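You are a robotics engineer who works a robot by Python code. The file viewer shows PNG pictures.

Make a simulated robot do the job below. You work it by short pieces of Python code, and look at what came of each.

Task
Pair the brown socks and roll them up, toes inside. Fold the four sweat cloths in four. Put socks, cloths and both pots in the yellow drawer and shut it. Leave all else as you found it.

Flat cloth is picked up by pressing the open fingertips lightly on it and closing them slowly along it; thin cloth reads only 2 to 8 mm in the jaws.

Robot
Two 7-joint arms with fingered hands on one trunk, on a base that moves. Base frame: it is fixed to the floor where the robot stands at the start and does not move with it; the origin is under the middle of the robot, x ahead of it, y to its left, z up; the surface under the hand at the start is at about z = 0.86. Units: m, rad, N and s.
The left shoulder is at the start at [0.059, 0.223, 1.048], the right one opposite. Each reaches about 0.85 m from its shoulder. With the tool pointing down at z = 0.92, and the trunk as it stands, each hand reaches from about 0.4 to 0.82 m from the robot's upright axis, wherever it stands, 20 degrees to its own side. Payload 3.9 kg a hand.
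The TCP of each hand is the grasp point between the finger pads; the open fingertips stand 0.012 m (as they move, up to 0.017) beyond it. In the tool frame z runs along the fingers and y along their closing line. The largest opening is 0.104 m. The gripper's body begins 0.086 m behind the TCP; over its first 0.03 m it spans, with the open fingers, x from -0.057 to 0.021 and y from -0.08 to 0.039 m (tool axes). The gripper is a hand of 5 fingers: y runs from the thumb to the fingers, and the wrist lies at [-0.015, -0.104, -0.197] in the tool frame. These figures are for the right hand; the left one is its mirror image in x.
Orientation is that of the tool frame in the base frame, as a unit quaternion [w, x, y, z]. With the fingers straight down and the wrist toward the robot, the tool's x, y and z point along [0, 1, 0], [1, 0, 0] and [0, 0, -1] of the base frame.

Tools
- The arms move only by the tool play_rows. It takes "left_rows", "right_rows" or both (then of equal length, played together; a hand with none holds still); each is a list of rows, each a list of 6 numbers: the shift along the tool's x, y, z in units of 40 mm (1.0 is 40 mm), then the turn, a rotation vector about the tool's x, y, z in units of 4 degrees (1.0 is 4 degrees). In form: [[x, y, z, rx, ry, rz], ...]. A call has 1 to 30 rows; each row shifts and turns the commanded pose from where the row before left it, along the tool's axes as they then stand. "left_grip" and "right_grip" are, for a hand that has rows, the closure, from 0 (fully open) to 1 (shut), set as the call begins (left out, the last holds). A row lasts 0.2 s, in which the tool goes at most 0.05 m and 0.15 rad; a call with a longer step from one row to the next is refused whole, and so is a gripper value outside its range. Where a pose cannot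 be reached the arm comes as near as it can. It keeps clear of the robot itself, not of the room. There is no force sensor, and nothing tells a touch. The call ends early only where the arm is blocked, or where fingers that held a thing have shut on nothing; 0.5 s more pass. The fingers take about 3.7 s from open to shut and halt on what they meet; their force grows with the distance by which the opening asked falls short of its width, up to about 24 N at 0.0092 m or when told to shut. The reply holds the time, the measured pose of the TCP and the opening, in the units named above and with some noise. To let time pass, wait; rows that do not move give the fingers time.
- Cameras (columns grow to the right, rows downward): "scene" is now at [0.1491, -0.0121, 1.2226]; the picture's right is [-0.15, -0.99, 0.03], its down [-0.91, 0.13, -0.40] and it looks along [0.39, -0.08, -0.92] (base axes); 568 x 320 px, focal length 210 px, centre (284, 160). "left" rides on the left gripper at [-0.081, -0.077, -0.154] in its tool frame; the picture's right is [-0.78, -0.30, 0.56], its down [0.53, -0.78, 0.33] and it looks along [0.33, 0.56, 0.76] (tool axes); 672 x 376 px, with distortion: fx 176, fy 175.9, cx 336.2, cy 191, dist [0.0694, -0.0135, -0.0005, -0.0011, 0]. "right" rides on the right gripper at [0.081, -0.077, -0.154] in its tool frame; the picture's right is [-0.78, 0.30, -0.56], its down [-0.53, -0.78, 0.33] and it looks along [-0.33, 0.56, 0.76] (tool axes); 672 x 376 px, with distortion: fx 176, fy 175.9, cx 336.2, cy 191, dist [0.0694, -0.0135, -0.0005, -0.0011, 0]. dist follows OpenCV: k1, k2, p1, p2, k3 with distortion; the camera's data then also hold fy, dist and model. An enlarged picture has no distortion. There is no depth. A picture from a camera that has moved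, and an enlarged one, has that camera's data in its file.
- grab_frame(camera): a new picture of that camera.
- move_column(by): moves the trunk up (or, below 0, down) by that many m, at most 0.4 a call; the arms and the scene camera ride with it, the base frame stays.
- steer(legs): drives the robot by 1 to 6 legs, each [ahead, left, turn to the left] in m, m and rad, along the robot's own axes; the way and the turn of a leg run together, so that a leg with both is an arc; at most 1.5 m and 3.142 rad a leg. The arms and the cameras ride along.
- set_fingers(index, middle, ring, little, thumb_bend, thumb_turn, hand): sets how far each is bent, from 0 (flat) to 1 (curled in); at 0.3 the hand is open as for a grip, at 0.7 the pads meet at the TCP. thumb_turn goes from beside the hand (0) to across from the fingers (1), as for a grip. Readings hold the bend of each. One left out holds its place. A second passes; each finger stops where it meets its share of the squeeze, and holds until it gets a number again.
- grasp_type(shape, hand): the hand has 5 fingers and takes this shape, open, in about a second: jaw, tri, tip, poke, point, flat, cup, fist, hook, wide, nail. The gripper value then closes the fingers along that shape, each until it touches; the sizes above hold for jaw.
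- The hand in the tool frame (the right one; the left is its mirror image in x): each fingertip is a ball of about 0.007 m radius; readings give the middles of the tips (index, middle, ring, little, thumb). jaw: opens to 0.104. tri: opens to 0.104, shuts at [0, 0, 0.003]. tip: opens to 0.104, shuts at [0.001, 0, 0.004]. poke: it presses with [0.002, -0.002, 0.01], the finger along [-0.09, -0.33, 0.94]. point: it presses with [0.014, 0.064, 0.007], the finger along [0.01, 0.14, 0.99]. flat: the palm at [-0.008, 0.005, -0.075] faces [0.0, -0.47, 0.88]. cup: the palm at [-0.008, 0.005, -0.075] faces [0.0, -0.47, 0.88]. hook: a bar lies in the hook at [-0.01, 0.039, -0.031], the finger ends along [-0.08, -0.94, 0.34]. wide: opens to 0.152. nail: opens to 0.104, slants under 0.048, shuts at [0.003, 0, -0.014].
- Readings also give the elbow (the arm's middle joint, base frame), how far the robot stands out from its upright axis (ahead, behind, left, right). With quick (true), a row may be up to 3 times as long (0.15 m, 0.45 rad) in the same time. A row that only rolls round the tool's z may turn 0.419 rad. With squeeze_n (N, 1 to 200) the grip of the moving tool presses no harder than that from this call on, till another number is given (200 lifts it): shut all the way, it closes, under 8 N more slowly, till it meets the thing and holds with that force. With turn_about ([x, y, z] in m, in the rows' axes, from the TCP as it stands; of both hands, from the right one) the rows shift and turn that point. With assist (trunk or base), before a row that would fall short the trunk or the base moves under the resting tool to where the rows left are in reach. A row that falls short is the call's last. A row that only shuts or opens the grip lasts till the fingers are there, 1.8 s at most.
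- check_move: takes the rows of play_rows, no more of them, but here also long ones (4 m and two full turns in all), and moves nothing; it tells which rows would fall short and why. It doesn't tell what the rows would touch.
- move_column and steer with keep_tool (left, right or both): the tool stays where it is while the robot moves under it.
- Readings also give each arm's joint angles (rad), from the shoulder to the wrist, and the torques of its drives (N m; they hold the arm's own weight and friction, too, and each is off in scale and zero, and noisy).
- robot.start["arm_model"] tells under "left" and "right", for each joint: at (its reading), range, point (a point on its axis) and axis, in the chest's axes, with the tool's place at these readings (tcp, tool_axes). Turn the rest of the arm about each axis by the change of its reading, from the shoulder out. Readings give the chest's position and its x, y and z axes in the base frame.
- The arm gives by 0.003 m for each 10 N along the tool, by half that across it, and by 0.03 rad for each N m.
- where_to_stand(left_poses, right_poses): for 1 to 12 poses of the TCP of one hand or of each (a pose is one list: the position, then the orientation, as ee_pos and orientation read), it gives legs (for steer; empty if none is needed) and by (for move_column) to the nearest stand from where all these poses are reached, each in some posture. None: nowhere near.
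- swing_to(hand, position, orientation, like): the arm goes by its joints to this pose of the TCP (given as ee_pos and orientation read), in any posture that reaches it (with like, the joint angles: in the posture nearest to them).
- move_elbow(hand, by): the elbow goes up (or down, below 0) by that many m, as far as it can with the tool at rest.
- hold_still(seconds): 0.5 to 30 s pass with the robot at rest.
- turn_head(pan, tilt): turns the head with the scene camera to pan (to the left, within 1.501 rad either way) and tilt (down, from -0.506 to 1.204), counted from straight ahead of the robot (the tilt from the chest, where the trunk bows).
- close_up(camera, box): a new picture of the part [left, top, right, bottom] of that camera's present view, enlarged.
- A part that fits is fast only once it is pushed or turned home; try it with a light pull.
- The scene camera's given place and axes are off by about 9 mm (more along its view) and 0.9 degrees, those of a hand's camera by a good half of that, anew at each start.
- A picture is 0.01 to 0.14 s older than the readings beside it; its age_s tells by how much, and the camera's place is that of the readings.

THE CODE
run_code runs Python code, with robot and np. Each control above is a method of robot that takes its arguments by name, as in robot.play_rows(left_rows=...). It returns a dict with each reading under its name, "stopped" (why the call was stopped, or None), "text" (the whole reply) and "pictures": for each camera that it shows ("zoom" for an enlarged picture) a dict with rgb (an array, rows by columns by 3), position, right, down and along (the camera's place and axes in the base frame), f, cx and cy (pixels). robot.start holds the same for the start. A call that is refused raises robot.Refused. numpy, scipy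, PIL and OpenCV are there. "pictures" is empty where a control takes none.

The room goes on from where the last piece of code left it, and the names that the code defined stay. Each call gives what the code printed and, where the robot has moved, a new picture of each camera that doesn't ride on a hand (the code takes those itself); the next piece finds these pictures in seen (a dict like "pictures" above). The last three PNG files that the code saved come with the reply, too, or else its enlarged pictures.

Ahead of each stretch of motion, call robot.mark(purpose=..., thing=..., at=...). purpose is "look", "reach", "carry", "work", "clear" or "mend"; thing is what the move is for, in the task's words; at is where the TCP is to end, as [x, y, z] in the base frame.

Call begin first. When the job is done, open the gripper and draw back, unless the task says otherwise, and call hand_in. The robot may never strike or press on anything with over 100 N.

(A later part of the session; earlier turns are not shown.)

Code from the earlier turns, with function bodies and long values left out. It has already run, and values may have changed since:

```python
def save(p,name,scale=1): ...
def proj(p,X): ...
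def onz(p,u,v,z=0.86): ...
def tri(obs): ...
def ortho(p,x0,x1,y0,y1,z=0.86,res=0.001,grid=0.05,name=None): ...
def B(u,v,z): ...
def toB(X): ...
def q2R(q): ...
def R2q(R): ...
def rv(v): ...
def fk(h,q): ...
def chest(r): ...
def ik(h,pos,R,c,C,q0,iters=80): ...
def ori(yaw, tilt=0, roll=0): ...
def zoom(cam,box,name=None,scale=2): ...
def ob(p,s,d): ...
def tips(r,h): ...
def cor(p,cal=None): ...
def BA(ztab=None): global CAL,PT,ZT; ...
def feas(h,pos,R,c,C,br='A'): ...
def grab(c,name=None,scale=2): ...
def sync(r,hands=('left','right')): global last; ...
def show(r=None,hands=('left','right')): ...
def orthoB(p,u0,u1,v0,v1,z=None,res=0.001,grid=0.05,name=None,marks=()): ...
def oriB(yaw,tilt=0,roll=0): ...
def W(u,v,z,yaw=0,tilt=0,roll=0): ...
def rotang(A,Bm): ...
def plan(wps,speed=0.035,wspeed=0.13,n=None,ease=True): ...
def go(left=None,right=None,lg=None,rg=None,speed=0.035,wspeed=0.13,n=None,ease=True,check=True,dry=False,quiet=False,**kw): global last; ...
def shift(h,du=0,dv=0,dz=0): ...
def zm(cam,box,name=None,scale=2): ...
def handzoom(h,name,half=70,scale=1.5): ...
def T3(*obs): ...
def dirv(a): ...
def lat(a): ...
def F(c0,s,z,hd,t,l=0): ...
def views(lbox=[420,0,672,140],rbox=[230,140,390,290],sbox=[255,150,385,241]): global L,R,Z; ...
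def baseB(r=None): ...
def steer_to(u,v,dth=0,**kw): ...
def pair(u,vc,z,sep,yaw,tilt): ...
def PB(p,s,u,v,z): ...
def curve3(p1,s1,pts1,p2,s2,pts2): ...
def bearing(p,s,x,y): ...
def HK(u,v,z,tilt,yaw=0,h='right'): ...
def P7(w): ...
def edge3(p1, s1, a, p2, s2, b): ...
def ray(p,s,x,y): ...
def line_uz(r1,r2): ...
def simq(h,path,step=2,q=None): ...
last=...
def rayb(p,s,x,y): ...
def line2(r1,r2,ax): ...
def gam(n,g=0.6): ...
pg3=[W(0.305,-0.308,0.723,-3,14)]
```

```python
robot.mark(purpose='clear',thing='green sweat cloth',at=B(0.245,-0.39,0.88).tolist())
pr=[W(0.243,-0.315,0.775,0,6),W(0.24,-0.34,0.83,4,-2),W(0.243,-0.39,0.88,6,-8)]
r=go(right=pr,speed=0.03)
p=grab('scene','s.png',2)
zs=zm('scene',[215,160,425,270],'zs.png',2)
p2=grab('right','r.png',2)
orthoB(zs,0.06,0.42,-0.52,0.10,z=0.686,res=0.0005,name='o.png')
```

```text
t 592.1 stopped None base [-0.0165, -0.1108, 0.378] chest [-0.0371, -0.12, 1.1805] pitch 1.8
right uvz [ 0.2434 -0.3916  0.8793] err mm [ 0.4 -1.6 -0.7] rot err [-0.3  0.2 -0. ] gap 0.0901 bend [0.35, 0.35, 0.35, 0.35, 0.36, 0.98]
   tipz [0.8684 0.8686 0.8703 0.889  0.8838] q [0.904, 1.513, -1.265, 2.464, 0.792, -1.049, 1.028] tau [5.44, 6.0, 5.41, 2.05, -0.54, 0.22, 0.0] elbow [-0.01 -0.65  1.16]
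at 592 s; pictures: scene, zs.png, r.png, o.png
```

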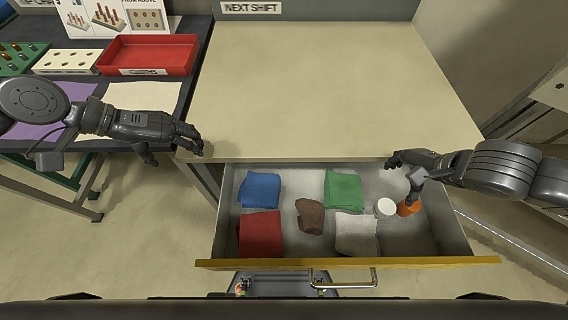

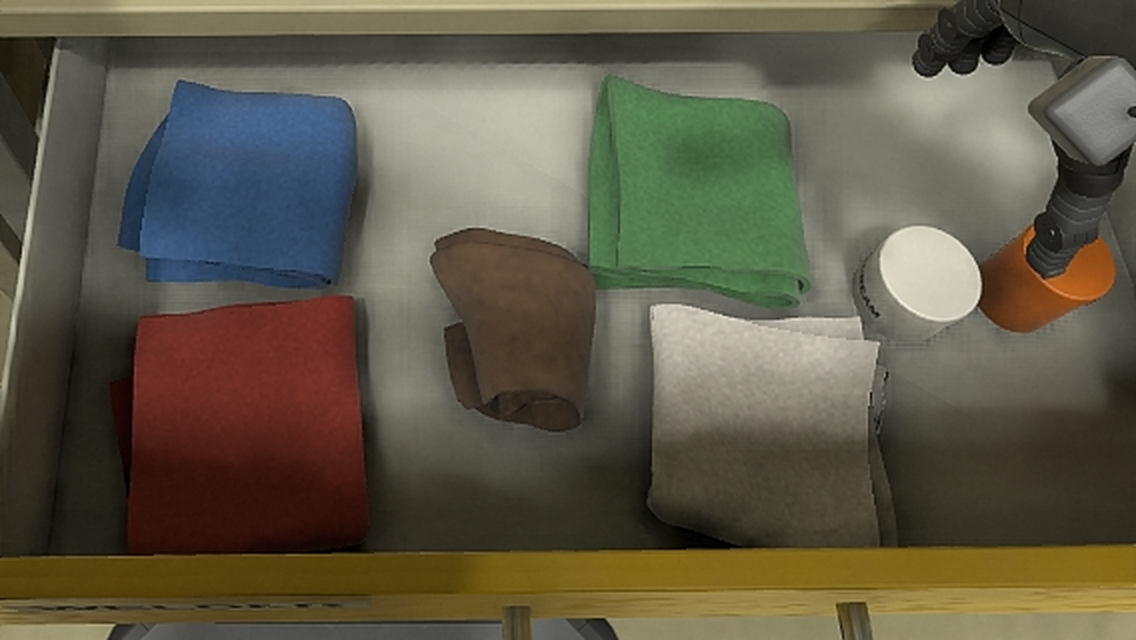

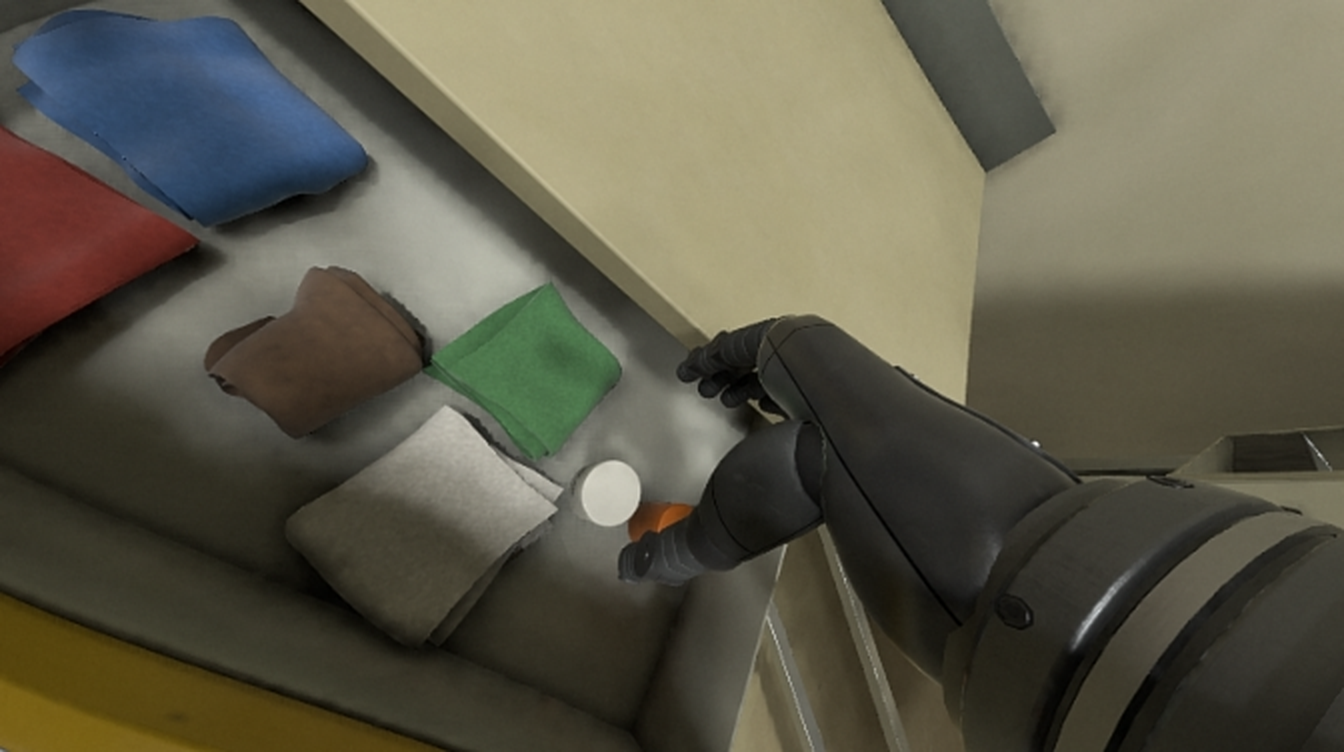

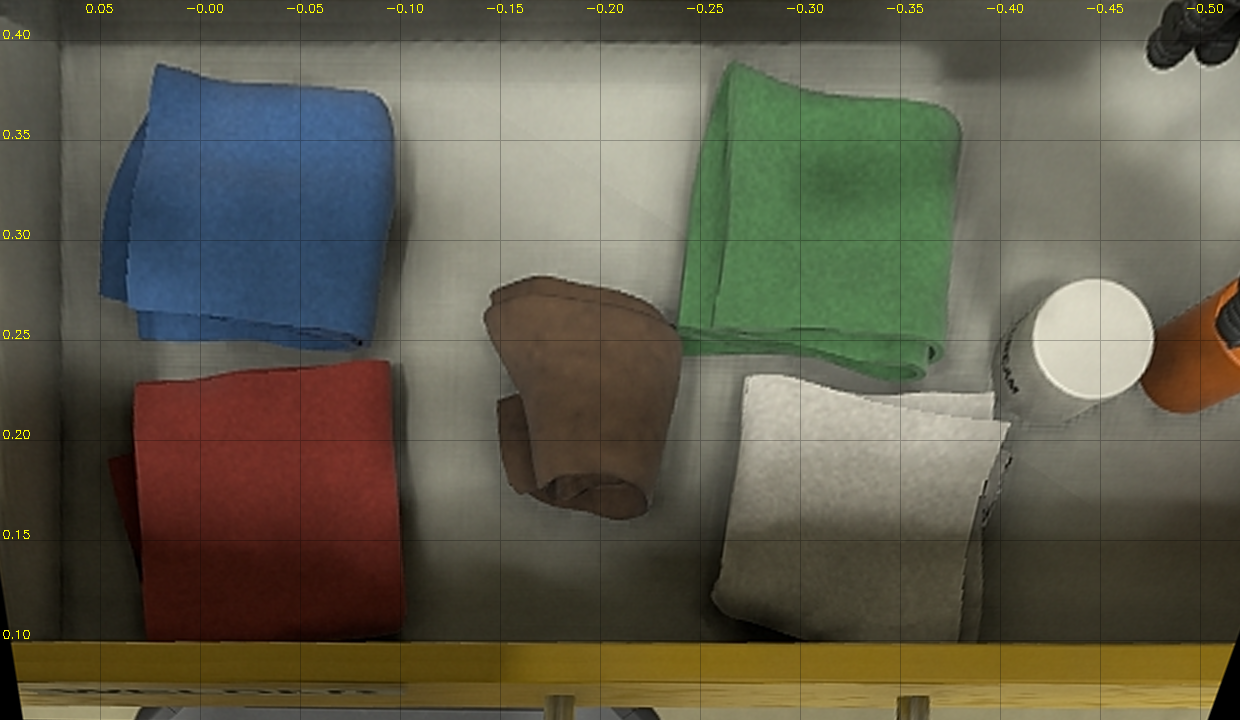

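```python
zl=zm('left',[395,120,515,210],'zl.png',2); gam('zl.png',0.6)
zr=zm('right',[0,40,130,200],'zr.png',2); gam('zr.png',0.6)
zs=zm('scene',[225,195,300,265],'zs.png',2); gam('zs.png',0.6)
```

```text
at 592 s; pictures: zl.png, zr.png, zs.png
```

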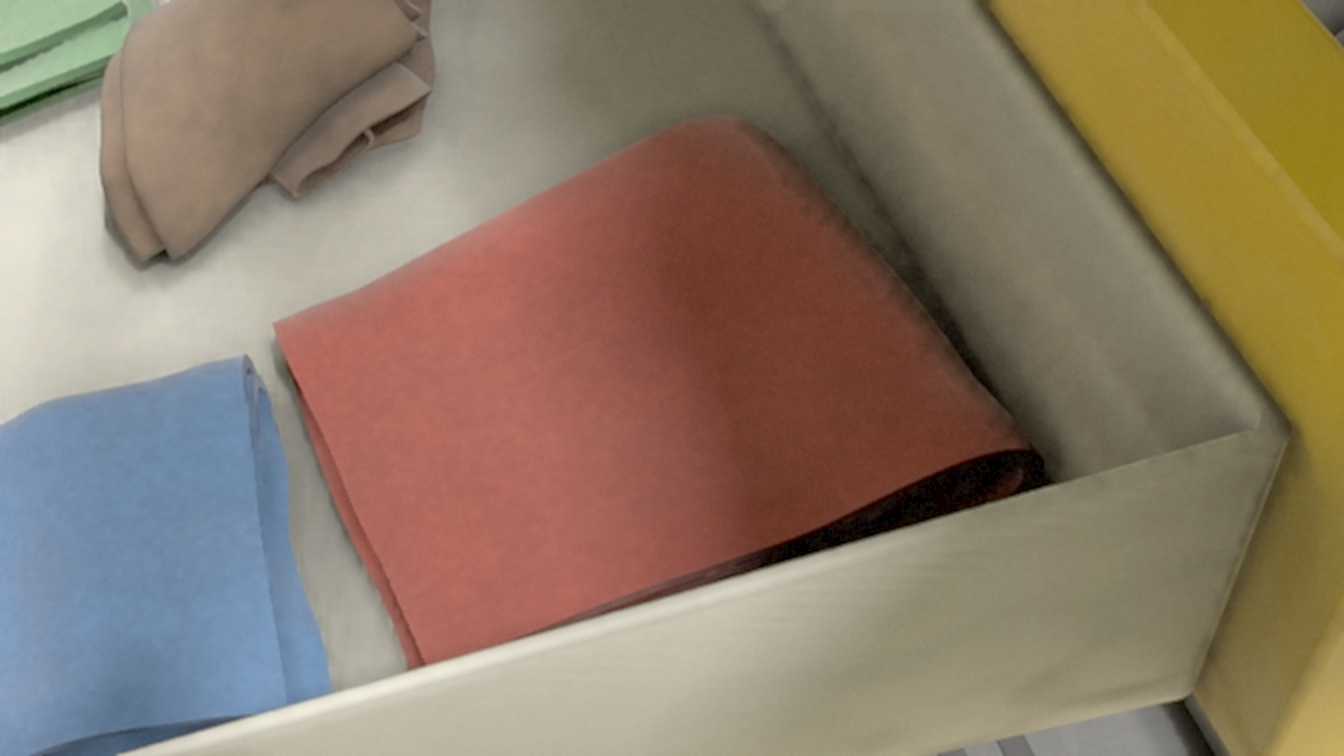

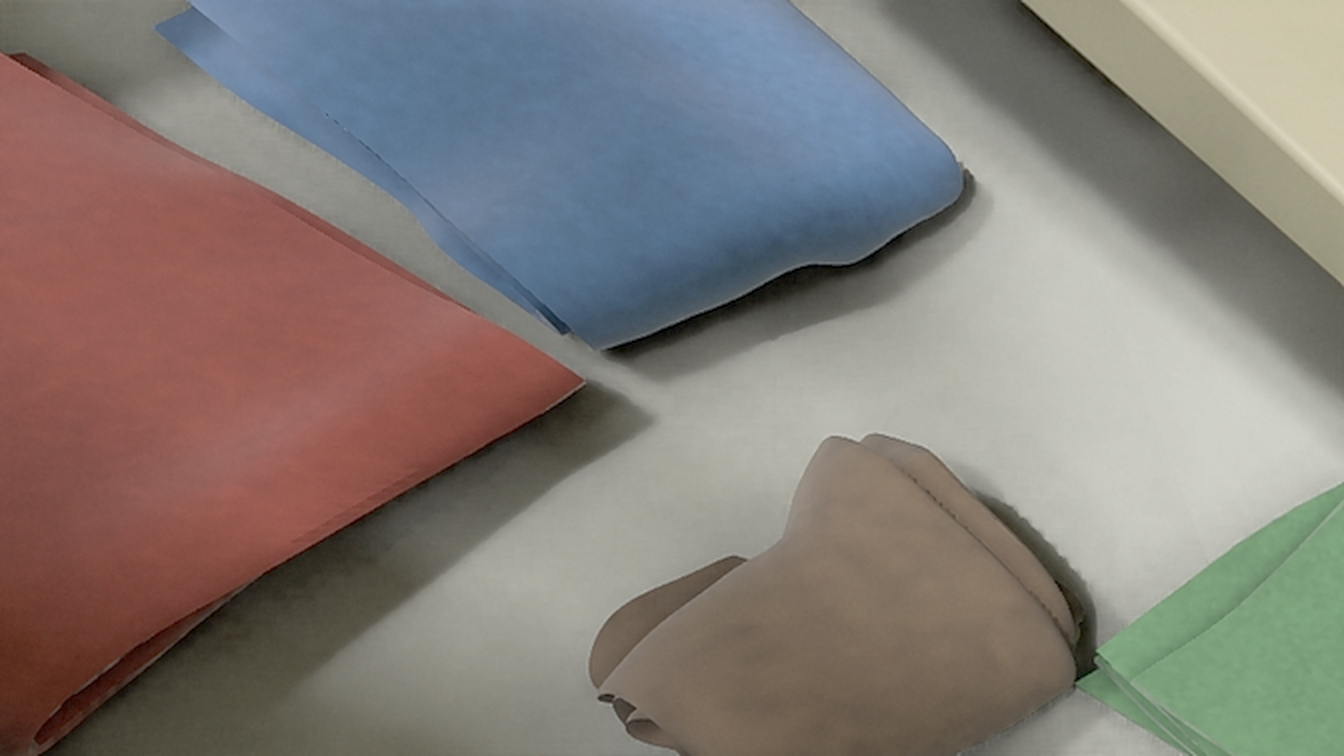

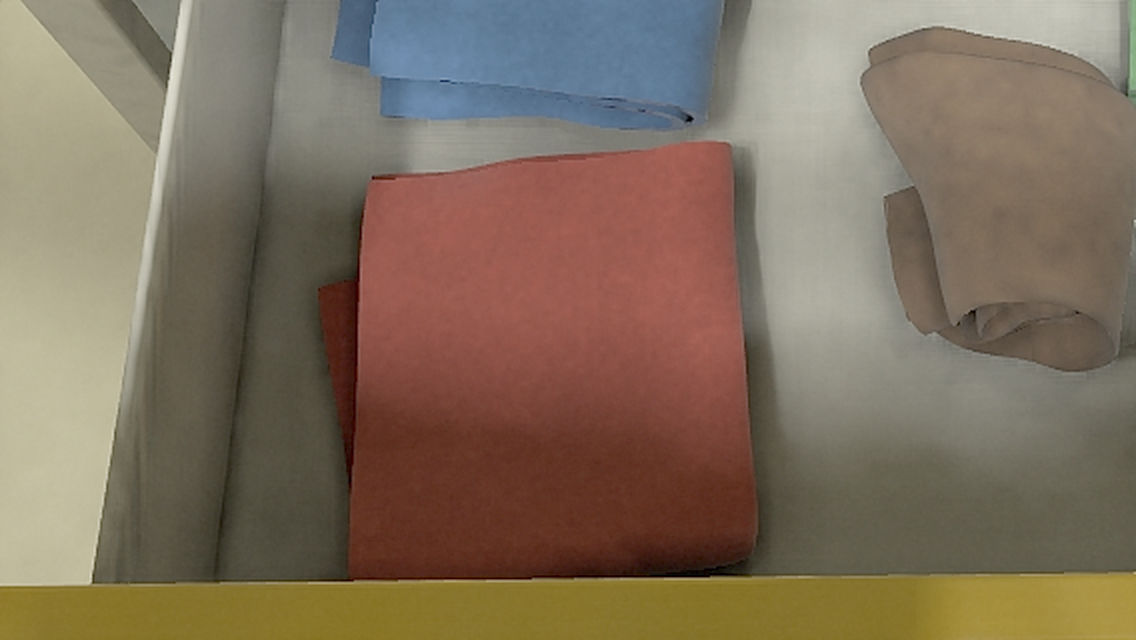

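```python
for nm,(x,y) in dict(wall1=(800,85),wall2=(900,230),wall3=(990,385)).items(): print(nm,PB(zl,2,x,y,0.674))
for nm,(x,y) in dict(sp_r=(775,145),sp_m=(900,290),sp_l=(1043,462)).items(): print(nm,[PB(zl,2,x,y,z) for z in (0.685,0.695)])
print('upper R corner',T3((zl,2,275,323),(zr,2,584,380),(zs,2,730,143)))
print('upper L corner',T3((zr,2,8,56),(zs,2,372,181)))
print('blue R corner',T3((zl,2,246,355),(zs,2,706,118)))
print('lower corner',[PB(zs,2,319,289,z) for z in (0.677,0.682)])
for x,y in [(335,410),(370,540),(408,650)]: print('edge',PB(zl,2,x,y,0.682),PB(zl,2,x,y,0.69))
for x,y in [(450,172),(520,160),(600,154)]: print('edge s',PB(zs,2,x,y,0.682),PB(zs,2,x,y,0.69))
for x,y in [(385,116),(450,117),(520,119),(600,125),(660,130)]: print('blue edge s',PB(zs,2,x,y,0.678))
print(toB(np.array(zl['position'])),toB(np.array(zr['position'])),toB(np.array(zs['position'])))
```

```text
wall1 [ 0.0919 -0.1153  0.674 ]
wall2 [ 0.0897 -0.0587  0.674 ]
wall3 [ 0.0904 -0.0079  0.674 ]
sp_r [array([ 0.1058, -0.0911,  0.685 ]), array([ 0.1078, -0.0838,  0.695 ])]
sp_m [array([ 0.0985, -0.035 ,  0.685 ]), array([ 0.1006, -0.0291,  0.695 ])]
sp_l [array([0.0919, 0.0206, 0.685 ]), array([0.0943, 0.0252, 0.695 ])]
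upper R corner (array([ 0.2378, -0.0952,  0.6903]), [0.001, 0.0008, 0.0002])
upper L corner (array([0.2274, 0.0314, 0.6826]), [0.0003, 0.0003])
blue R corner (array([ 0.248 , -0.0869,  0.691 ]), [0.0015, 0.0015])
lower corner [array([0.1918, 0.0473, 0.677 ]), array([0.1906, 0.0462, 0.682 ])]
edge [ 0.2308 -0.0625  0.682 ] [ 0.23   -0.0572  0.69  ]
edge [ 0.2325 -0.0164  0.682 ] [ 0.2316 -0.012   0.69  ]
edge [0.2317 0.0199 0.682 ] [0.2309 0.0236 0.69  ]
edge s [0.2308 0.0042 0.682 ] [0.2284 0.003  0.69  ]
edge s [ 0.2348 -0.0203  0.682 ] [ 0.2324 -0.0213  0.69  ]
edge s [ 0.2367 -0.0487  0.682 ] [ 0.2342 -0.0493  0.69  ]
blue edge s [0.2528 0.0299 0.678 ]
blue edge s [0.2521 0.0063 0.678 ]
blue edge s [ 0.2511 -0.019   0.678 ]
blue edge s [ 0.2486 -0.048   0.678 ]
blue edge s [ 0.2465 -0.0697  0.678 ]
[0.18271782 0.20398289 1.0922    ] [ 0.17968848 -0.31688407  1.0424    ] [ 0.02321452 -0.09847099  1.364     ]
at 592 s; pictures: none, as the robot has not moved
```

```python
for tl in (-8,-12):
    pl=[W(0.25,0.02,0.915,-65,-4),W(0.235,-0.03,0.84,-40,tl),W(0.225,-0.018,0.765,-10,tl),W(0.219,-0.004,0.715,3,-5)]
    print(go(left=pl,dry=True)); simq('left',pl,2)
```

```text
CHECK 15 rows: every row is in reach
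True
   0 0.0 [ 1.65  1.4  -1.78  2.18  1.92 -0.82 -0.7 ] [[0.04, 0.44, 1.18], [0.26, 0.24, 1.13]]
   2 0.0 [ 1.67  1.22 -1.84  2.33  1.52 -0.77 -0.12] [[0.09, 0.43, 1.18], [0.24, 0.16, 1.13]]
   4 0.0 [ 1.62  1.   -1.86  2.39  1.13 -0.85  0.44] [[0.16, 0.39, 1.18], [0.22, 0.1, 1.11]]
   6 0.0 [ 1.45  0.8  -1.85  2.39  0.77 -1.05  0.97] [[0.2, 0.34, 1.14], [0.2, 0.05, 1.07]]
   8 0.0 [ 1.29  0.71 -1.86  2.35  0.56 -1.23  1.27] [[0.21, 0.32, 1.09], [0.18, 0.03, 1.03]]
   10 0.0 [ 1.16  0.67 -1.86  2.32  0.41 -1.37  1.52] [[0.2, 0.31, 1.06], [0.16, 0.02, 1.0]]
   12 0.0 [ 1.01  0.63 -1.88  2.24  0.25 -1.48  1.74] [[0.19, 0.3, 1.02], [0.14, 0.01, 0.96]]
   14 0.0 [ 0.91  0.62 -1.89  2.16  0.13 -1.52  1.88] [[0.17, 0.3, 1.0], [0.13, 0.01, 0.92]]
CHECK 16 rows: every row is in reach
True
   0 0.0 [ 1.65  1.4  -1.78  2.18  1.92 -0.82 -0.7 ] [[0.04, 0.44, 1.18], [0.26, 0.24, 1.13]]
   2 0.0 [ 1.67  1.23 -1.84  2.33  1.54 -0.76 -0.15] [[0.09, 0.43, 1.18], [0.24, 0.17, 1.13]]
   4 0.0 [ 1.63  1.02 -1.86  2.39  1.18 -0.84  0.38] [[0.15, 0.39, 1.18], [0.22, 0.1, 1.12]]
   6 0.0 [ 1.5   0.81 -1.86  2.38  0.88 -1.02  0.88] [[0.2, 0.35, 1.15], [0.21, 0.05, 1.09]]
   8 0.0 [ 1.37  0.68 -1.87  2.32  0.72 -1.19  1.18] [[0.22, 0.31, 1.11], [0.19, 0.02, 1.05]]
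   10 0.0 [ 1.25  0.65 -1.88  2.3   0.57 -1.31  1.43] [[0.22, 0.31, 1.08], [0.18, 0.01, 1.02]]
   12 0.0 [ 1.13  0.63 -1.88  2.24  0.45 -1.41  1.66] [[0.21, 0.3, 1.05], [0.17, 0.01, 0.98]]
   14 0.0 [ 0.98  0.61 -1.93  2.18  0.19 -1.5   1.87] [[0.19, 0.3, 1.01], [0.14, 0.01, 0.93]]
   15 0.0 [ 0.95  0.6  -1.94  2.16  0.15 -1.52  1.91] [[0.18, 0.29, 1.0], [0.13, 0.01, 0.92]]
at 592 s; pictures: scene
```

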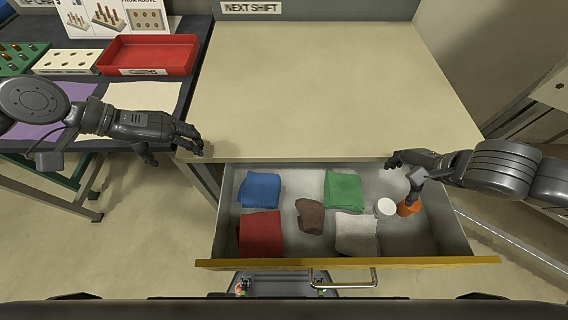

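```python
robot.mark(purpose='mend',thing='red sweat cloth',at=B(0.218,-0.004,0.687).tolist())
pl=[W(0.25,0.02,0.915,-65,-4),W(0.235,-0.03,0.84,-40,-8),W(0.225,-0.018,0.765,-10,-8),W(0.219,-0.004,0.712,3,-5)]
r=go(left=pl,lg=0.7,speed=0.033)
print(toB(tips(last,'left')).round(4))
p3=grab('left','l.png',2); gam('l.png',0.7)
zr=zm('right',[0,40,130,200],'zr.png',2); gam('zr.png',0.6)
zs=zm('scene',[225,185,300,265],'zs.png',2); gam('zs.png',0.6)
```

```text
t 596.2 stopped None base [-0.0165, -0.1108, 0.378] chest [-0.0365, -0.1211, 1.1807] pitch 1.9
left uvz [ 0.2199 -0.0043  0.7119] err mm [ 0.9 -0.3 -0.1] rot err [ 0.   0.2 -0.1] gap 0.0323 bend [0.58, 0.58, 0.58, 0.58, 0.58, 1.0]
   tipz [0.7067 0.7062 0.7096 0.7216 0.7112] q [0.902, 0.616, -1.892, 2.157, 0.126, -1.522, 1.876] tau [9.47, 2.36, 3.79, 5.72, -0.99, -0.09, 0.0] elbow [0.17 0.3  1.  ]
[[ 0.2418 -0.0089  0.7067]
 [ 0.2419  0.0074  0.7062]
 [ 0.2419  0.024   0.7096]
 [ 0.2433  0.0389  0.7216]
 [ 0.1964 -0.0058  0.7112]]
at 596 s; pictures: scene, l.png, zr.png, zs.png
```

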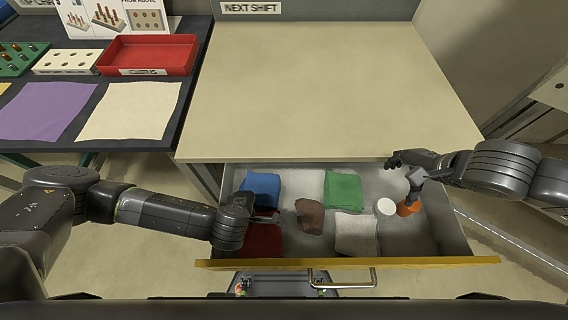

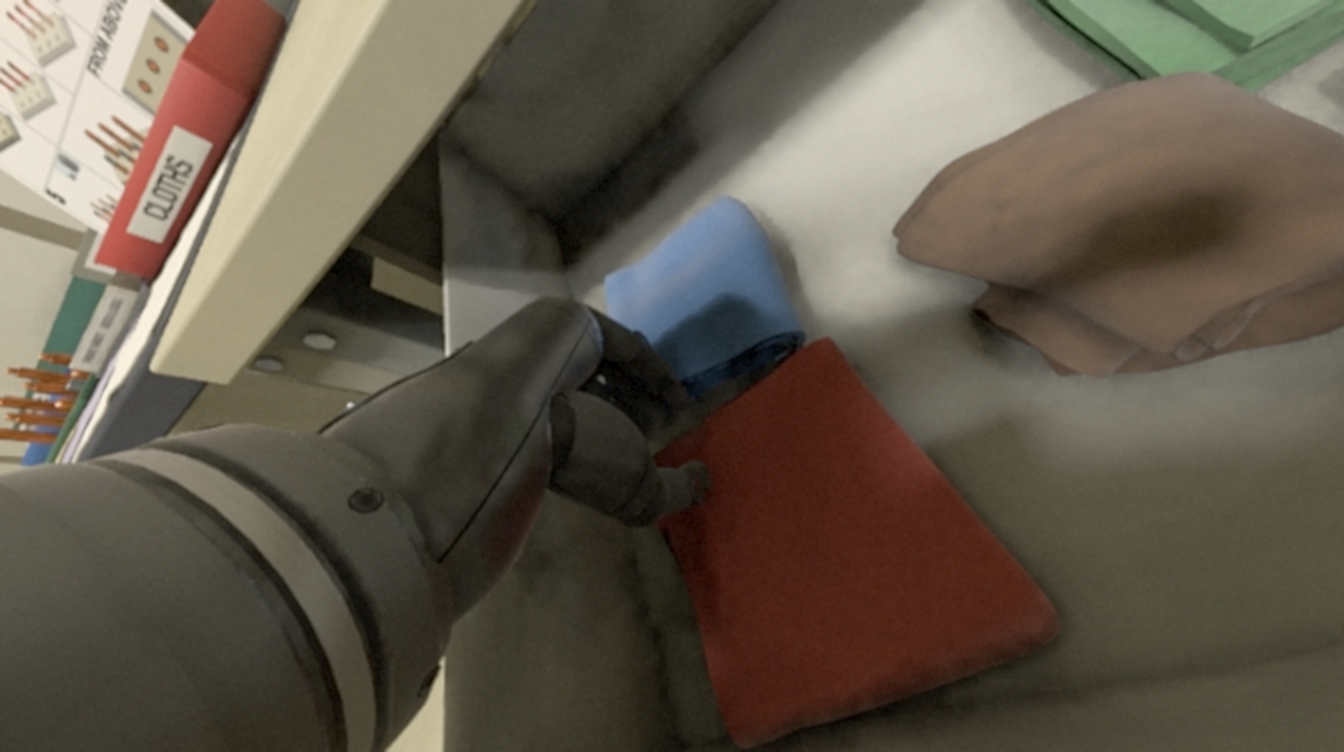

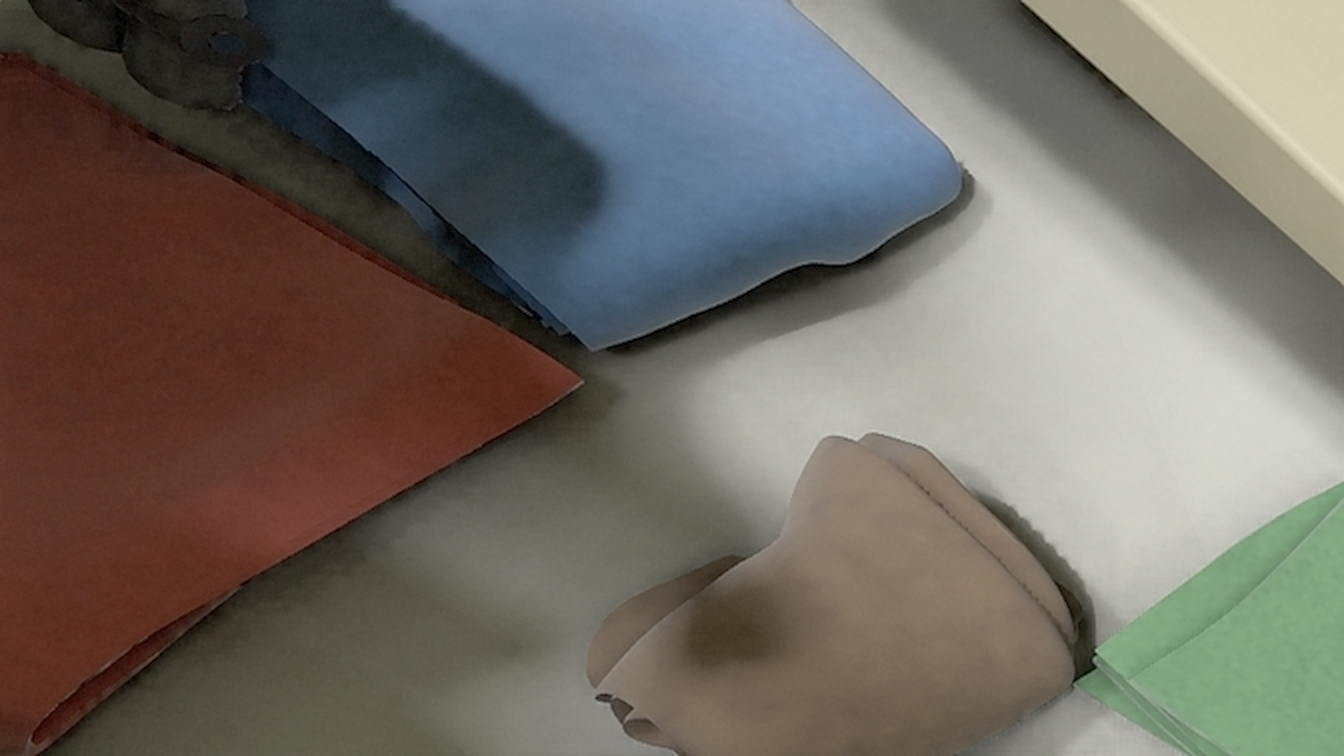

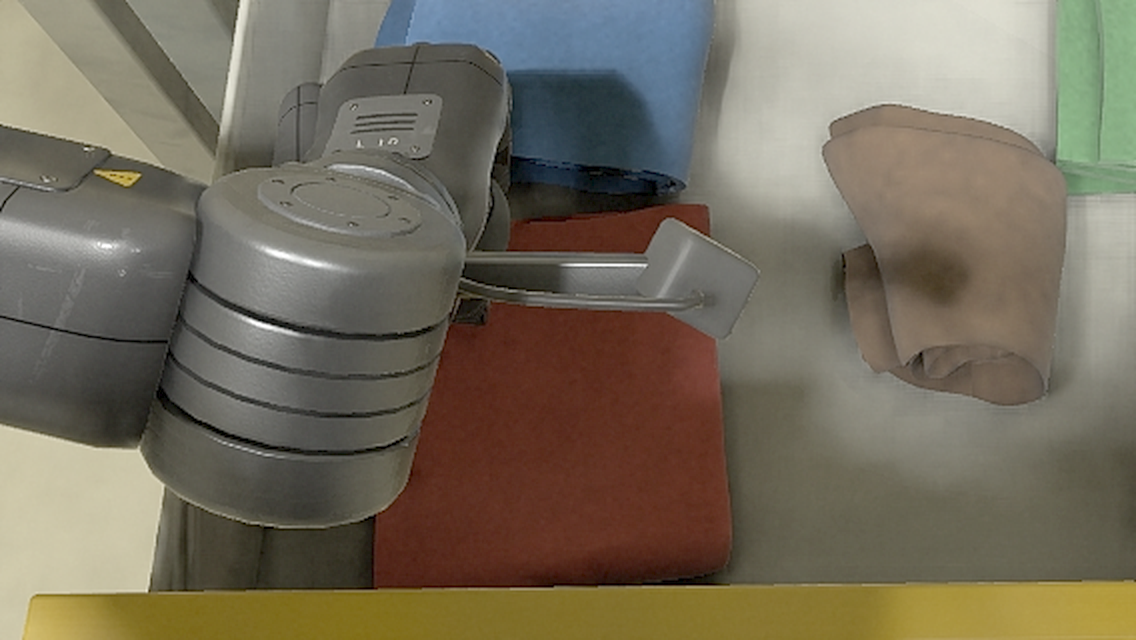

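```python
r=go(left=[W(0.2185,-0.004,0.686,3,-5)],speed=0.012)
print(toB(tips(last,'left')).round(4))
r=go(left=[W(0.2105,-0.0044,0.686,3,-5)],lg=1.0,squeeze_n=12,n=6,ease=False)
print(toB(tips(last,'left')).round(4))
zl=zm('left',[290,140,540,376],'zl.png',2); gam('zl.png',0.6)
zr=zm('right',[0,40,130,200],'zr.png',2); gam('zr.png',0.6)
zs=zm('scene',[225,185,300,265],'zs.png',2); gam('zs.png',0.6)
```

```text
t 597.7 stopped None base [-0.0165, -0.1108, 0.378] chest [-0.0369, -0.1214, 1.1808] pitch 1.8
left uvz [ 0.2196 -0.0045  0.6879] err mm [ 1.1 -0.5  1.9] rot err [ 0.1  0.1 -0. ] gap 0.0329 bend [0.58, 0.58, 0.58, 0.58, 0.57, 1.0]
   tipz [0.6826 0.6822 0.6856 0.6975 0.6876] q [0.862, 0.604, -1.901, 2.084, 0.089, -1.466, 1.883] tau [6.96, 1.76, 2.27, 4.15, -0.52, -0.06, -0.02] elbow [0.17 0.29 0.99]
[[ 0.2415 -0.0091  0.6826]
 [ 0.2416  0.0072  0.6822]
 [ 0.2416  0.0238  0.6856]
 [ 0.2431  0.0387  0.6975]
 [ 0.1953 -0.0059  0.6876]]
t 599.4 stopped None base [-0.0165, -0.1108, 0.378] chest [-0.0366, -0.1213, 1.1807] pitch 1.9
left uvz [ 0.2132 -0.0058  0.6888] err mm [ 2.7 -1.4  2.8] rot err [-0.   0.1 -0.1] gap 0.0032 bend [0.71, 0.71, 0.71, 0.72, 0.62, 1.0]
   tipz [0.6849 0.6831 0.689  0.7005 0.6871] q [0.85, 0.602, -1.904, 2.098, 0.072, -1.487, 1.89] tau [5.79, 1.74, 1.7, 4.76, -0.14, -0.06, -0.02] elbow [0.17 0.29 0.98]
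[[ 0.2152 -0.0129  0.6849]
 [ 0.2157  0.0061  0.6831]
 [ 0.2161  0.0223  0.689 ]
 [ 0.2145  0.0367  0.7005]
 [ 0.1934 -0.0058  0.6871]]
at 600 s; pictures: scene, zl.png, zr.png, zs.png
```

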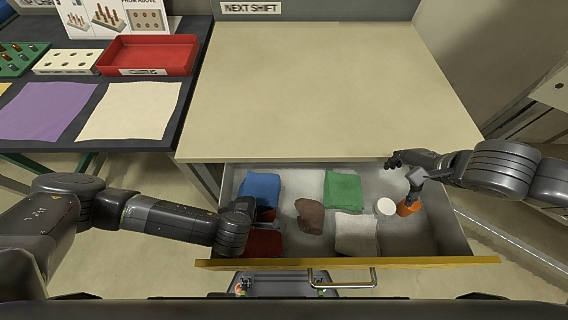

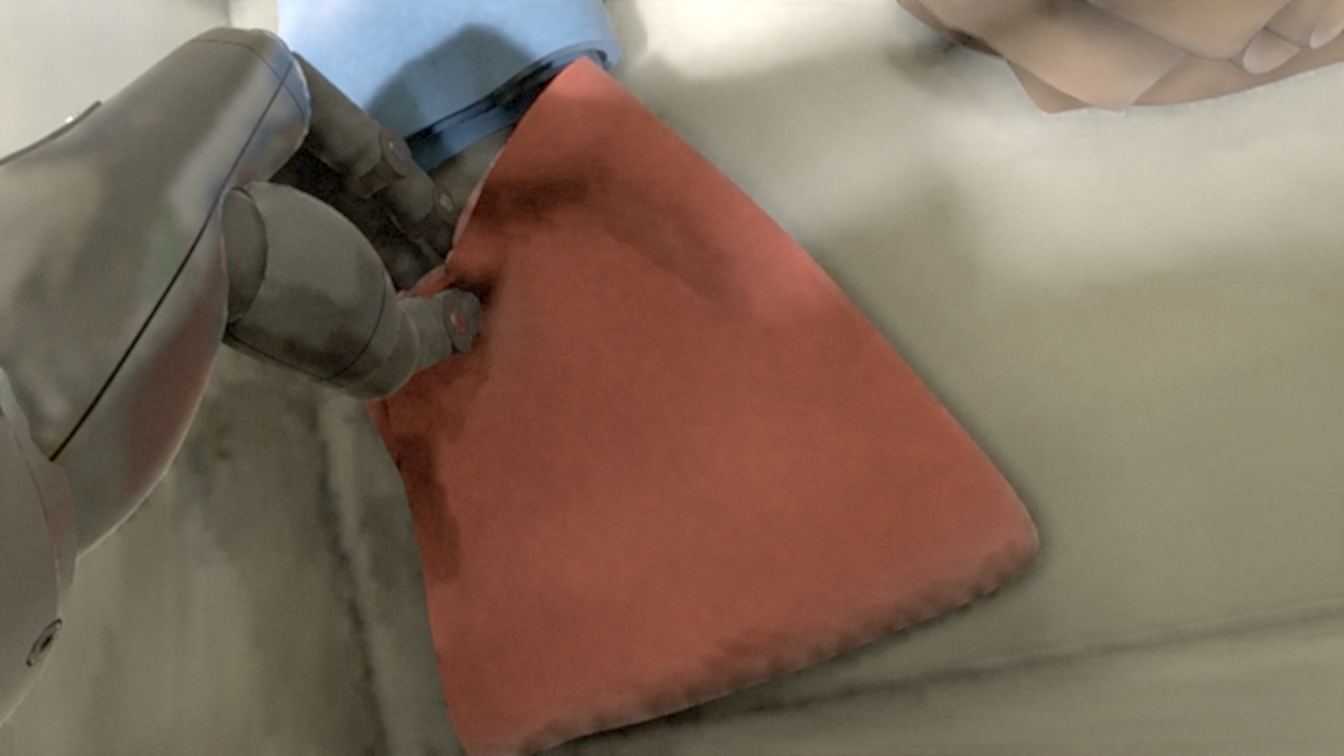

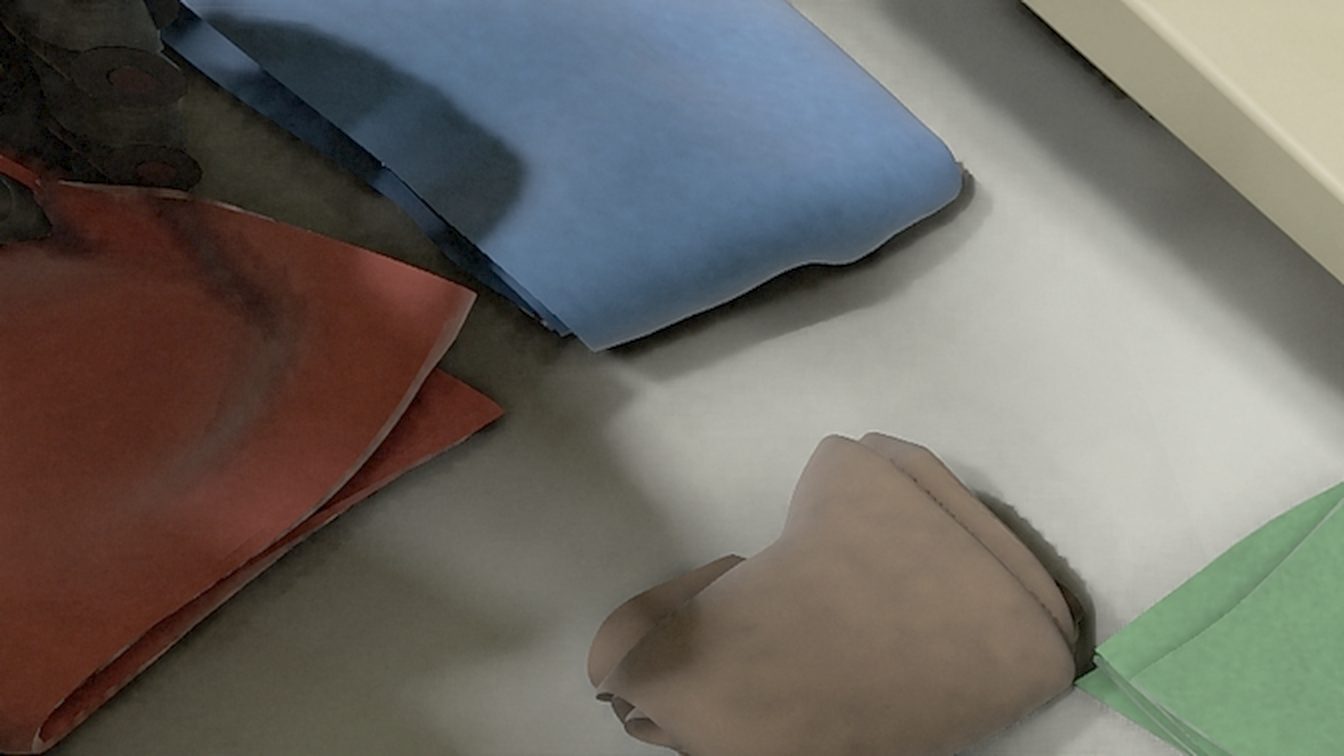

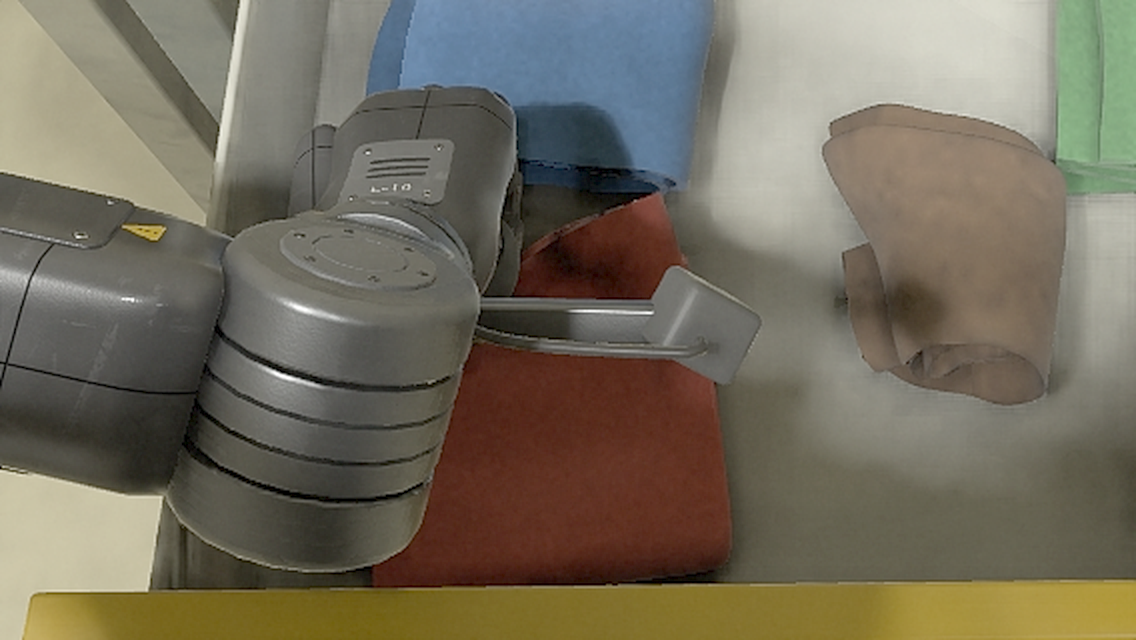

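```python
print('lower R corner',PB(zr,2,503,411,0.68),PB(zr,2,503,411,0.685))
r=go(left=[W(0.2325,-0.006,0.6875,-3,-5)],n=5)
print(toB(tips(last,'left')).round(4))
zl=zm('left',[290,140,540,376],'zl.png',2); gam('zl.png',0.6)
zr=zm('right',[0,40,130,200],'zr.png',2); gam('zr.png',0.6)
zs=zm('scene',[225,185,300,265],'zs.png',2); gam('zs.png',0.6)
```

```text
lower R corner [ 0.2192 -0.0862  0.68  ] [ 0.2187 -0.0894  0.685 ]
t 601.4 stopped None base [-0.0165, -0.1108, 0.378] chest [-0.0369, -0.1214, 1.1809] pitch 1.8
left uvz [ 0.2333 -0.0077  0.6894] err mm [ 0.8 -1.7  1.9] rot err [ 0.2 -0.2  0.1] gap 0.0 bend [0.7, 0.71, 0.72, 0.72, 0.64, 1.0]
   tipz [0.6863 0.6844 0.6891 0.7009 0.6886] q [0.918, 0.618, -1.922, 2.066, 0.11, -1.365, 1.806] tau [8.5, 2.98, 2.23, 3.93, -0.88, -0.23, -0.06] elbow [0.18 0.3  1.  ]
[[ 0.2341 -0.0138  0.6863]
 [ 0.2347  0.0032  0.6844]
 [ 0.2347  0.0183  0.6891]
 [ 0.2391  0.0345  0.7009]
 [ 0.2162 -0.0054  0.6886]]
at 601 s; pictures: scene, zl.png, zr.png, zs.png
```

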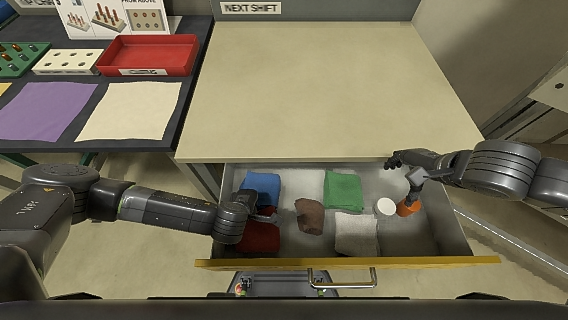

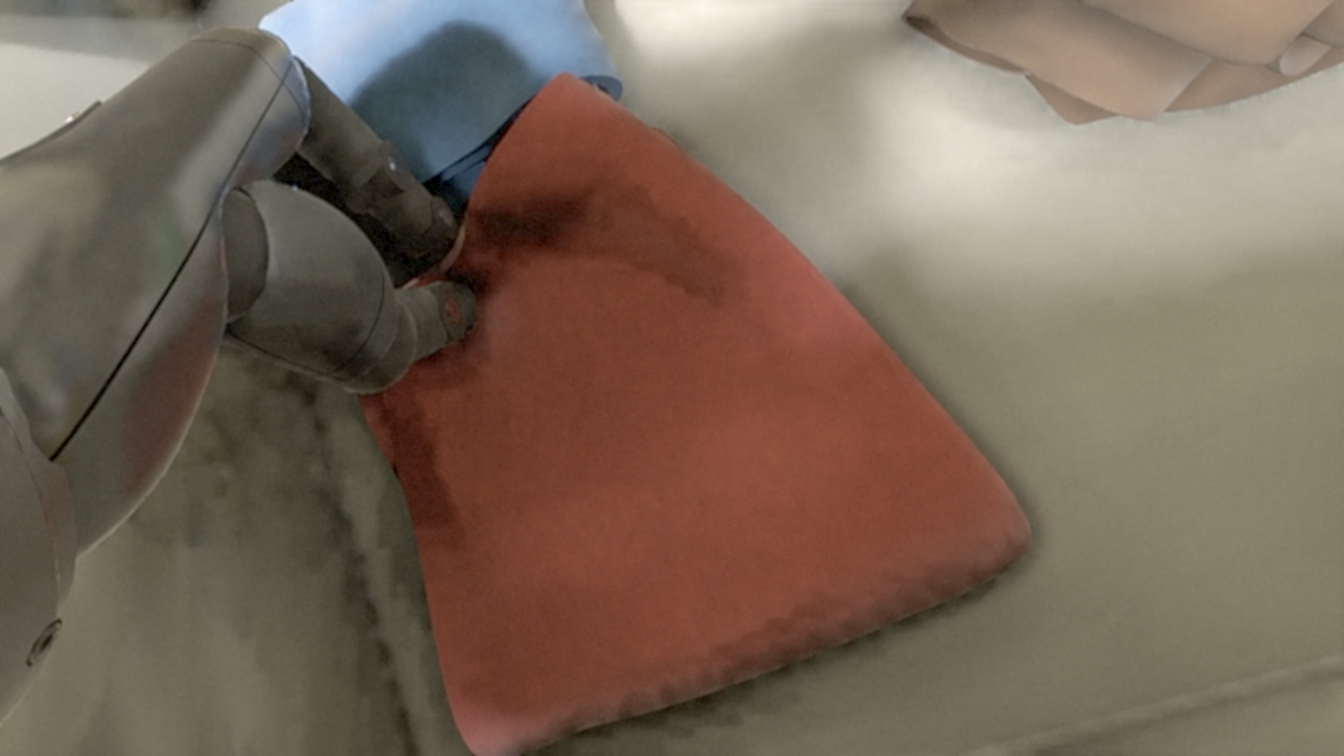

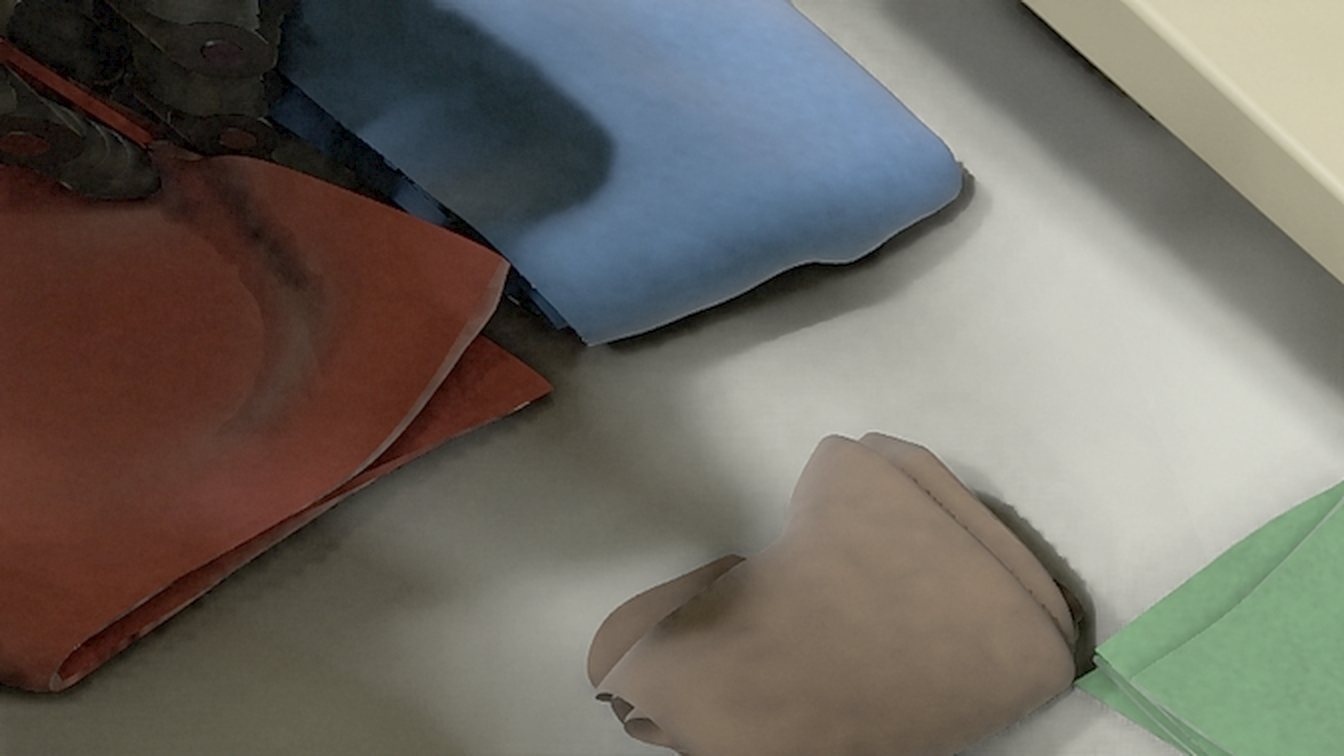

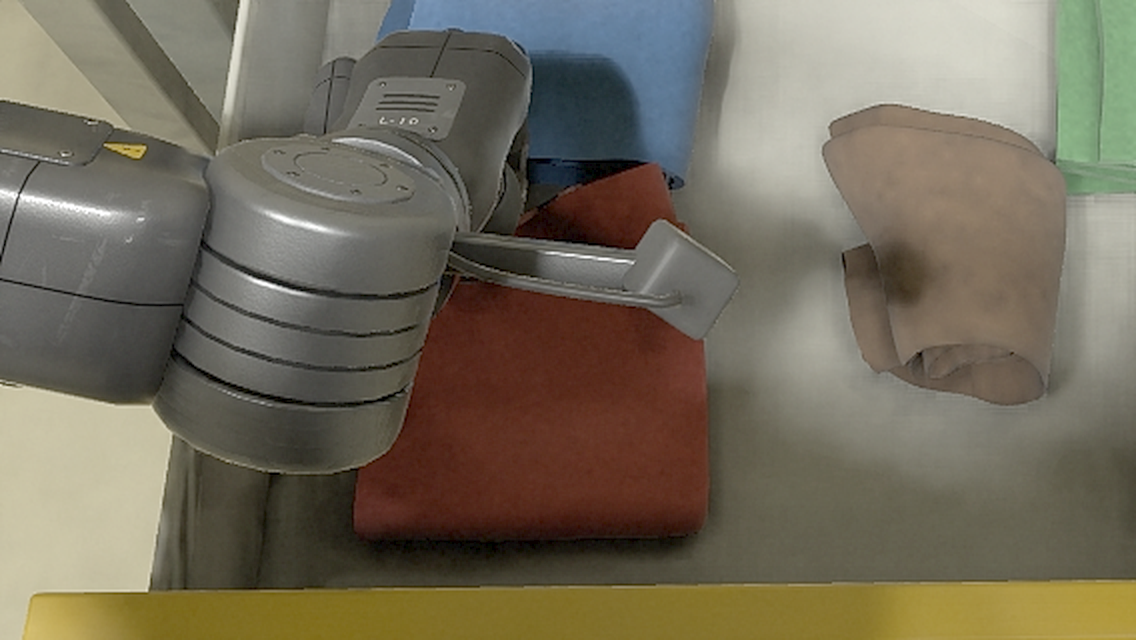

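```python
print('lower R corner',PB(zr,2,552,390,0.68))
r=go(left=[W(0.229,-0.005,0.703,-2,-6),W(0.206,0.003,0.708,5,-8)],n=7)
print(toB(tips(last,'left')).round(4))
zl=zm('left',[290,140,540,376],'zl.png',2); gam('zl.png',0.6)
zr=zm('right',[0,40,130,200],'zr.png',2); gam('zr.png',0.6)
zs=zm('scene',[225,185,300,265],'zs.png',2); gam('zs.png',0.6)
```

```text
lower R corner [ 0.2311 -0.0875  0.68  ]
t 603.0 stopped None base [-0.0165, -0.1108, 0.378] chest [-0.0365, -0.121, 1.1798] pitch 1.9
left uvz [0.2077 0.0032 0.7078] err mm [ 1.7  0.2 -0.2] rot err [-0.1  0.2  0.1] gap 0.0 bend [0.7, 0.71, 0.72, 0.72, 0.65, 1.0]
   tipz [0.7046 0.7028 0.7077 0.7194 0.7072] q [0.895, 0.637, -1.89, 2.171, 0.168, -1.515, 1.895] tau [8.45, 2.47, 3.2, 6.45, -1.06, -0.16, -0.06] elbow [0.17 0.3  1.  ]
[[ 0.2092 -0.0027  0.7046]
 [ 0.2074  0.0142  0.7028]
 [ 0.2056  0.0292  0.7077]
 [ 0.2082  0.0457  0.7194]
 [ 0.1924  0.0039  0.7072]]
at 603 s; pictures: scene, zl.png, zr.png, zs.png
```

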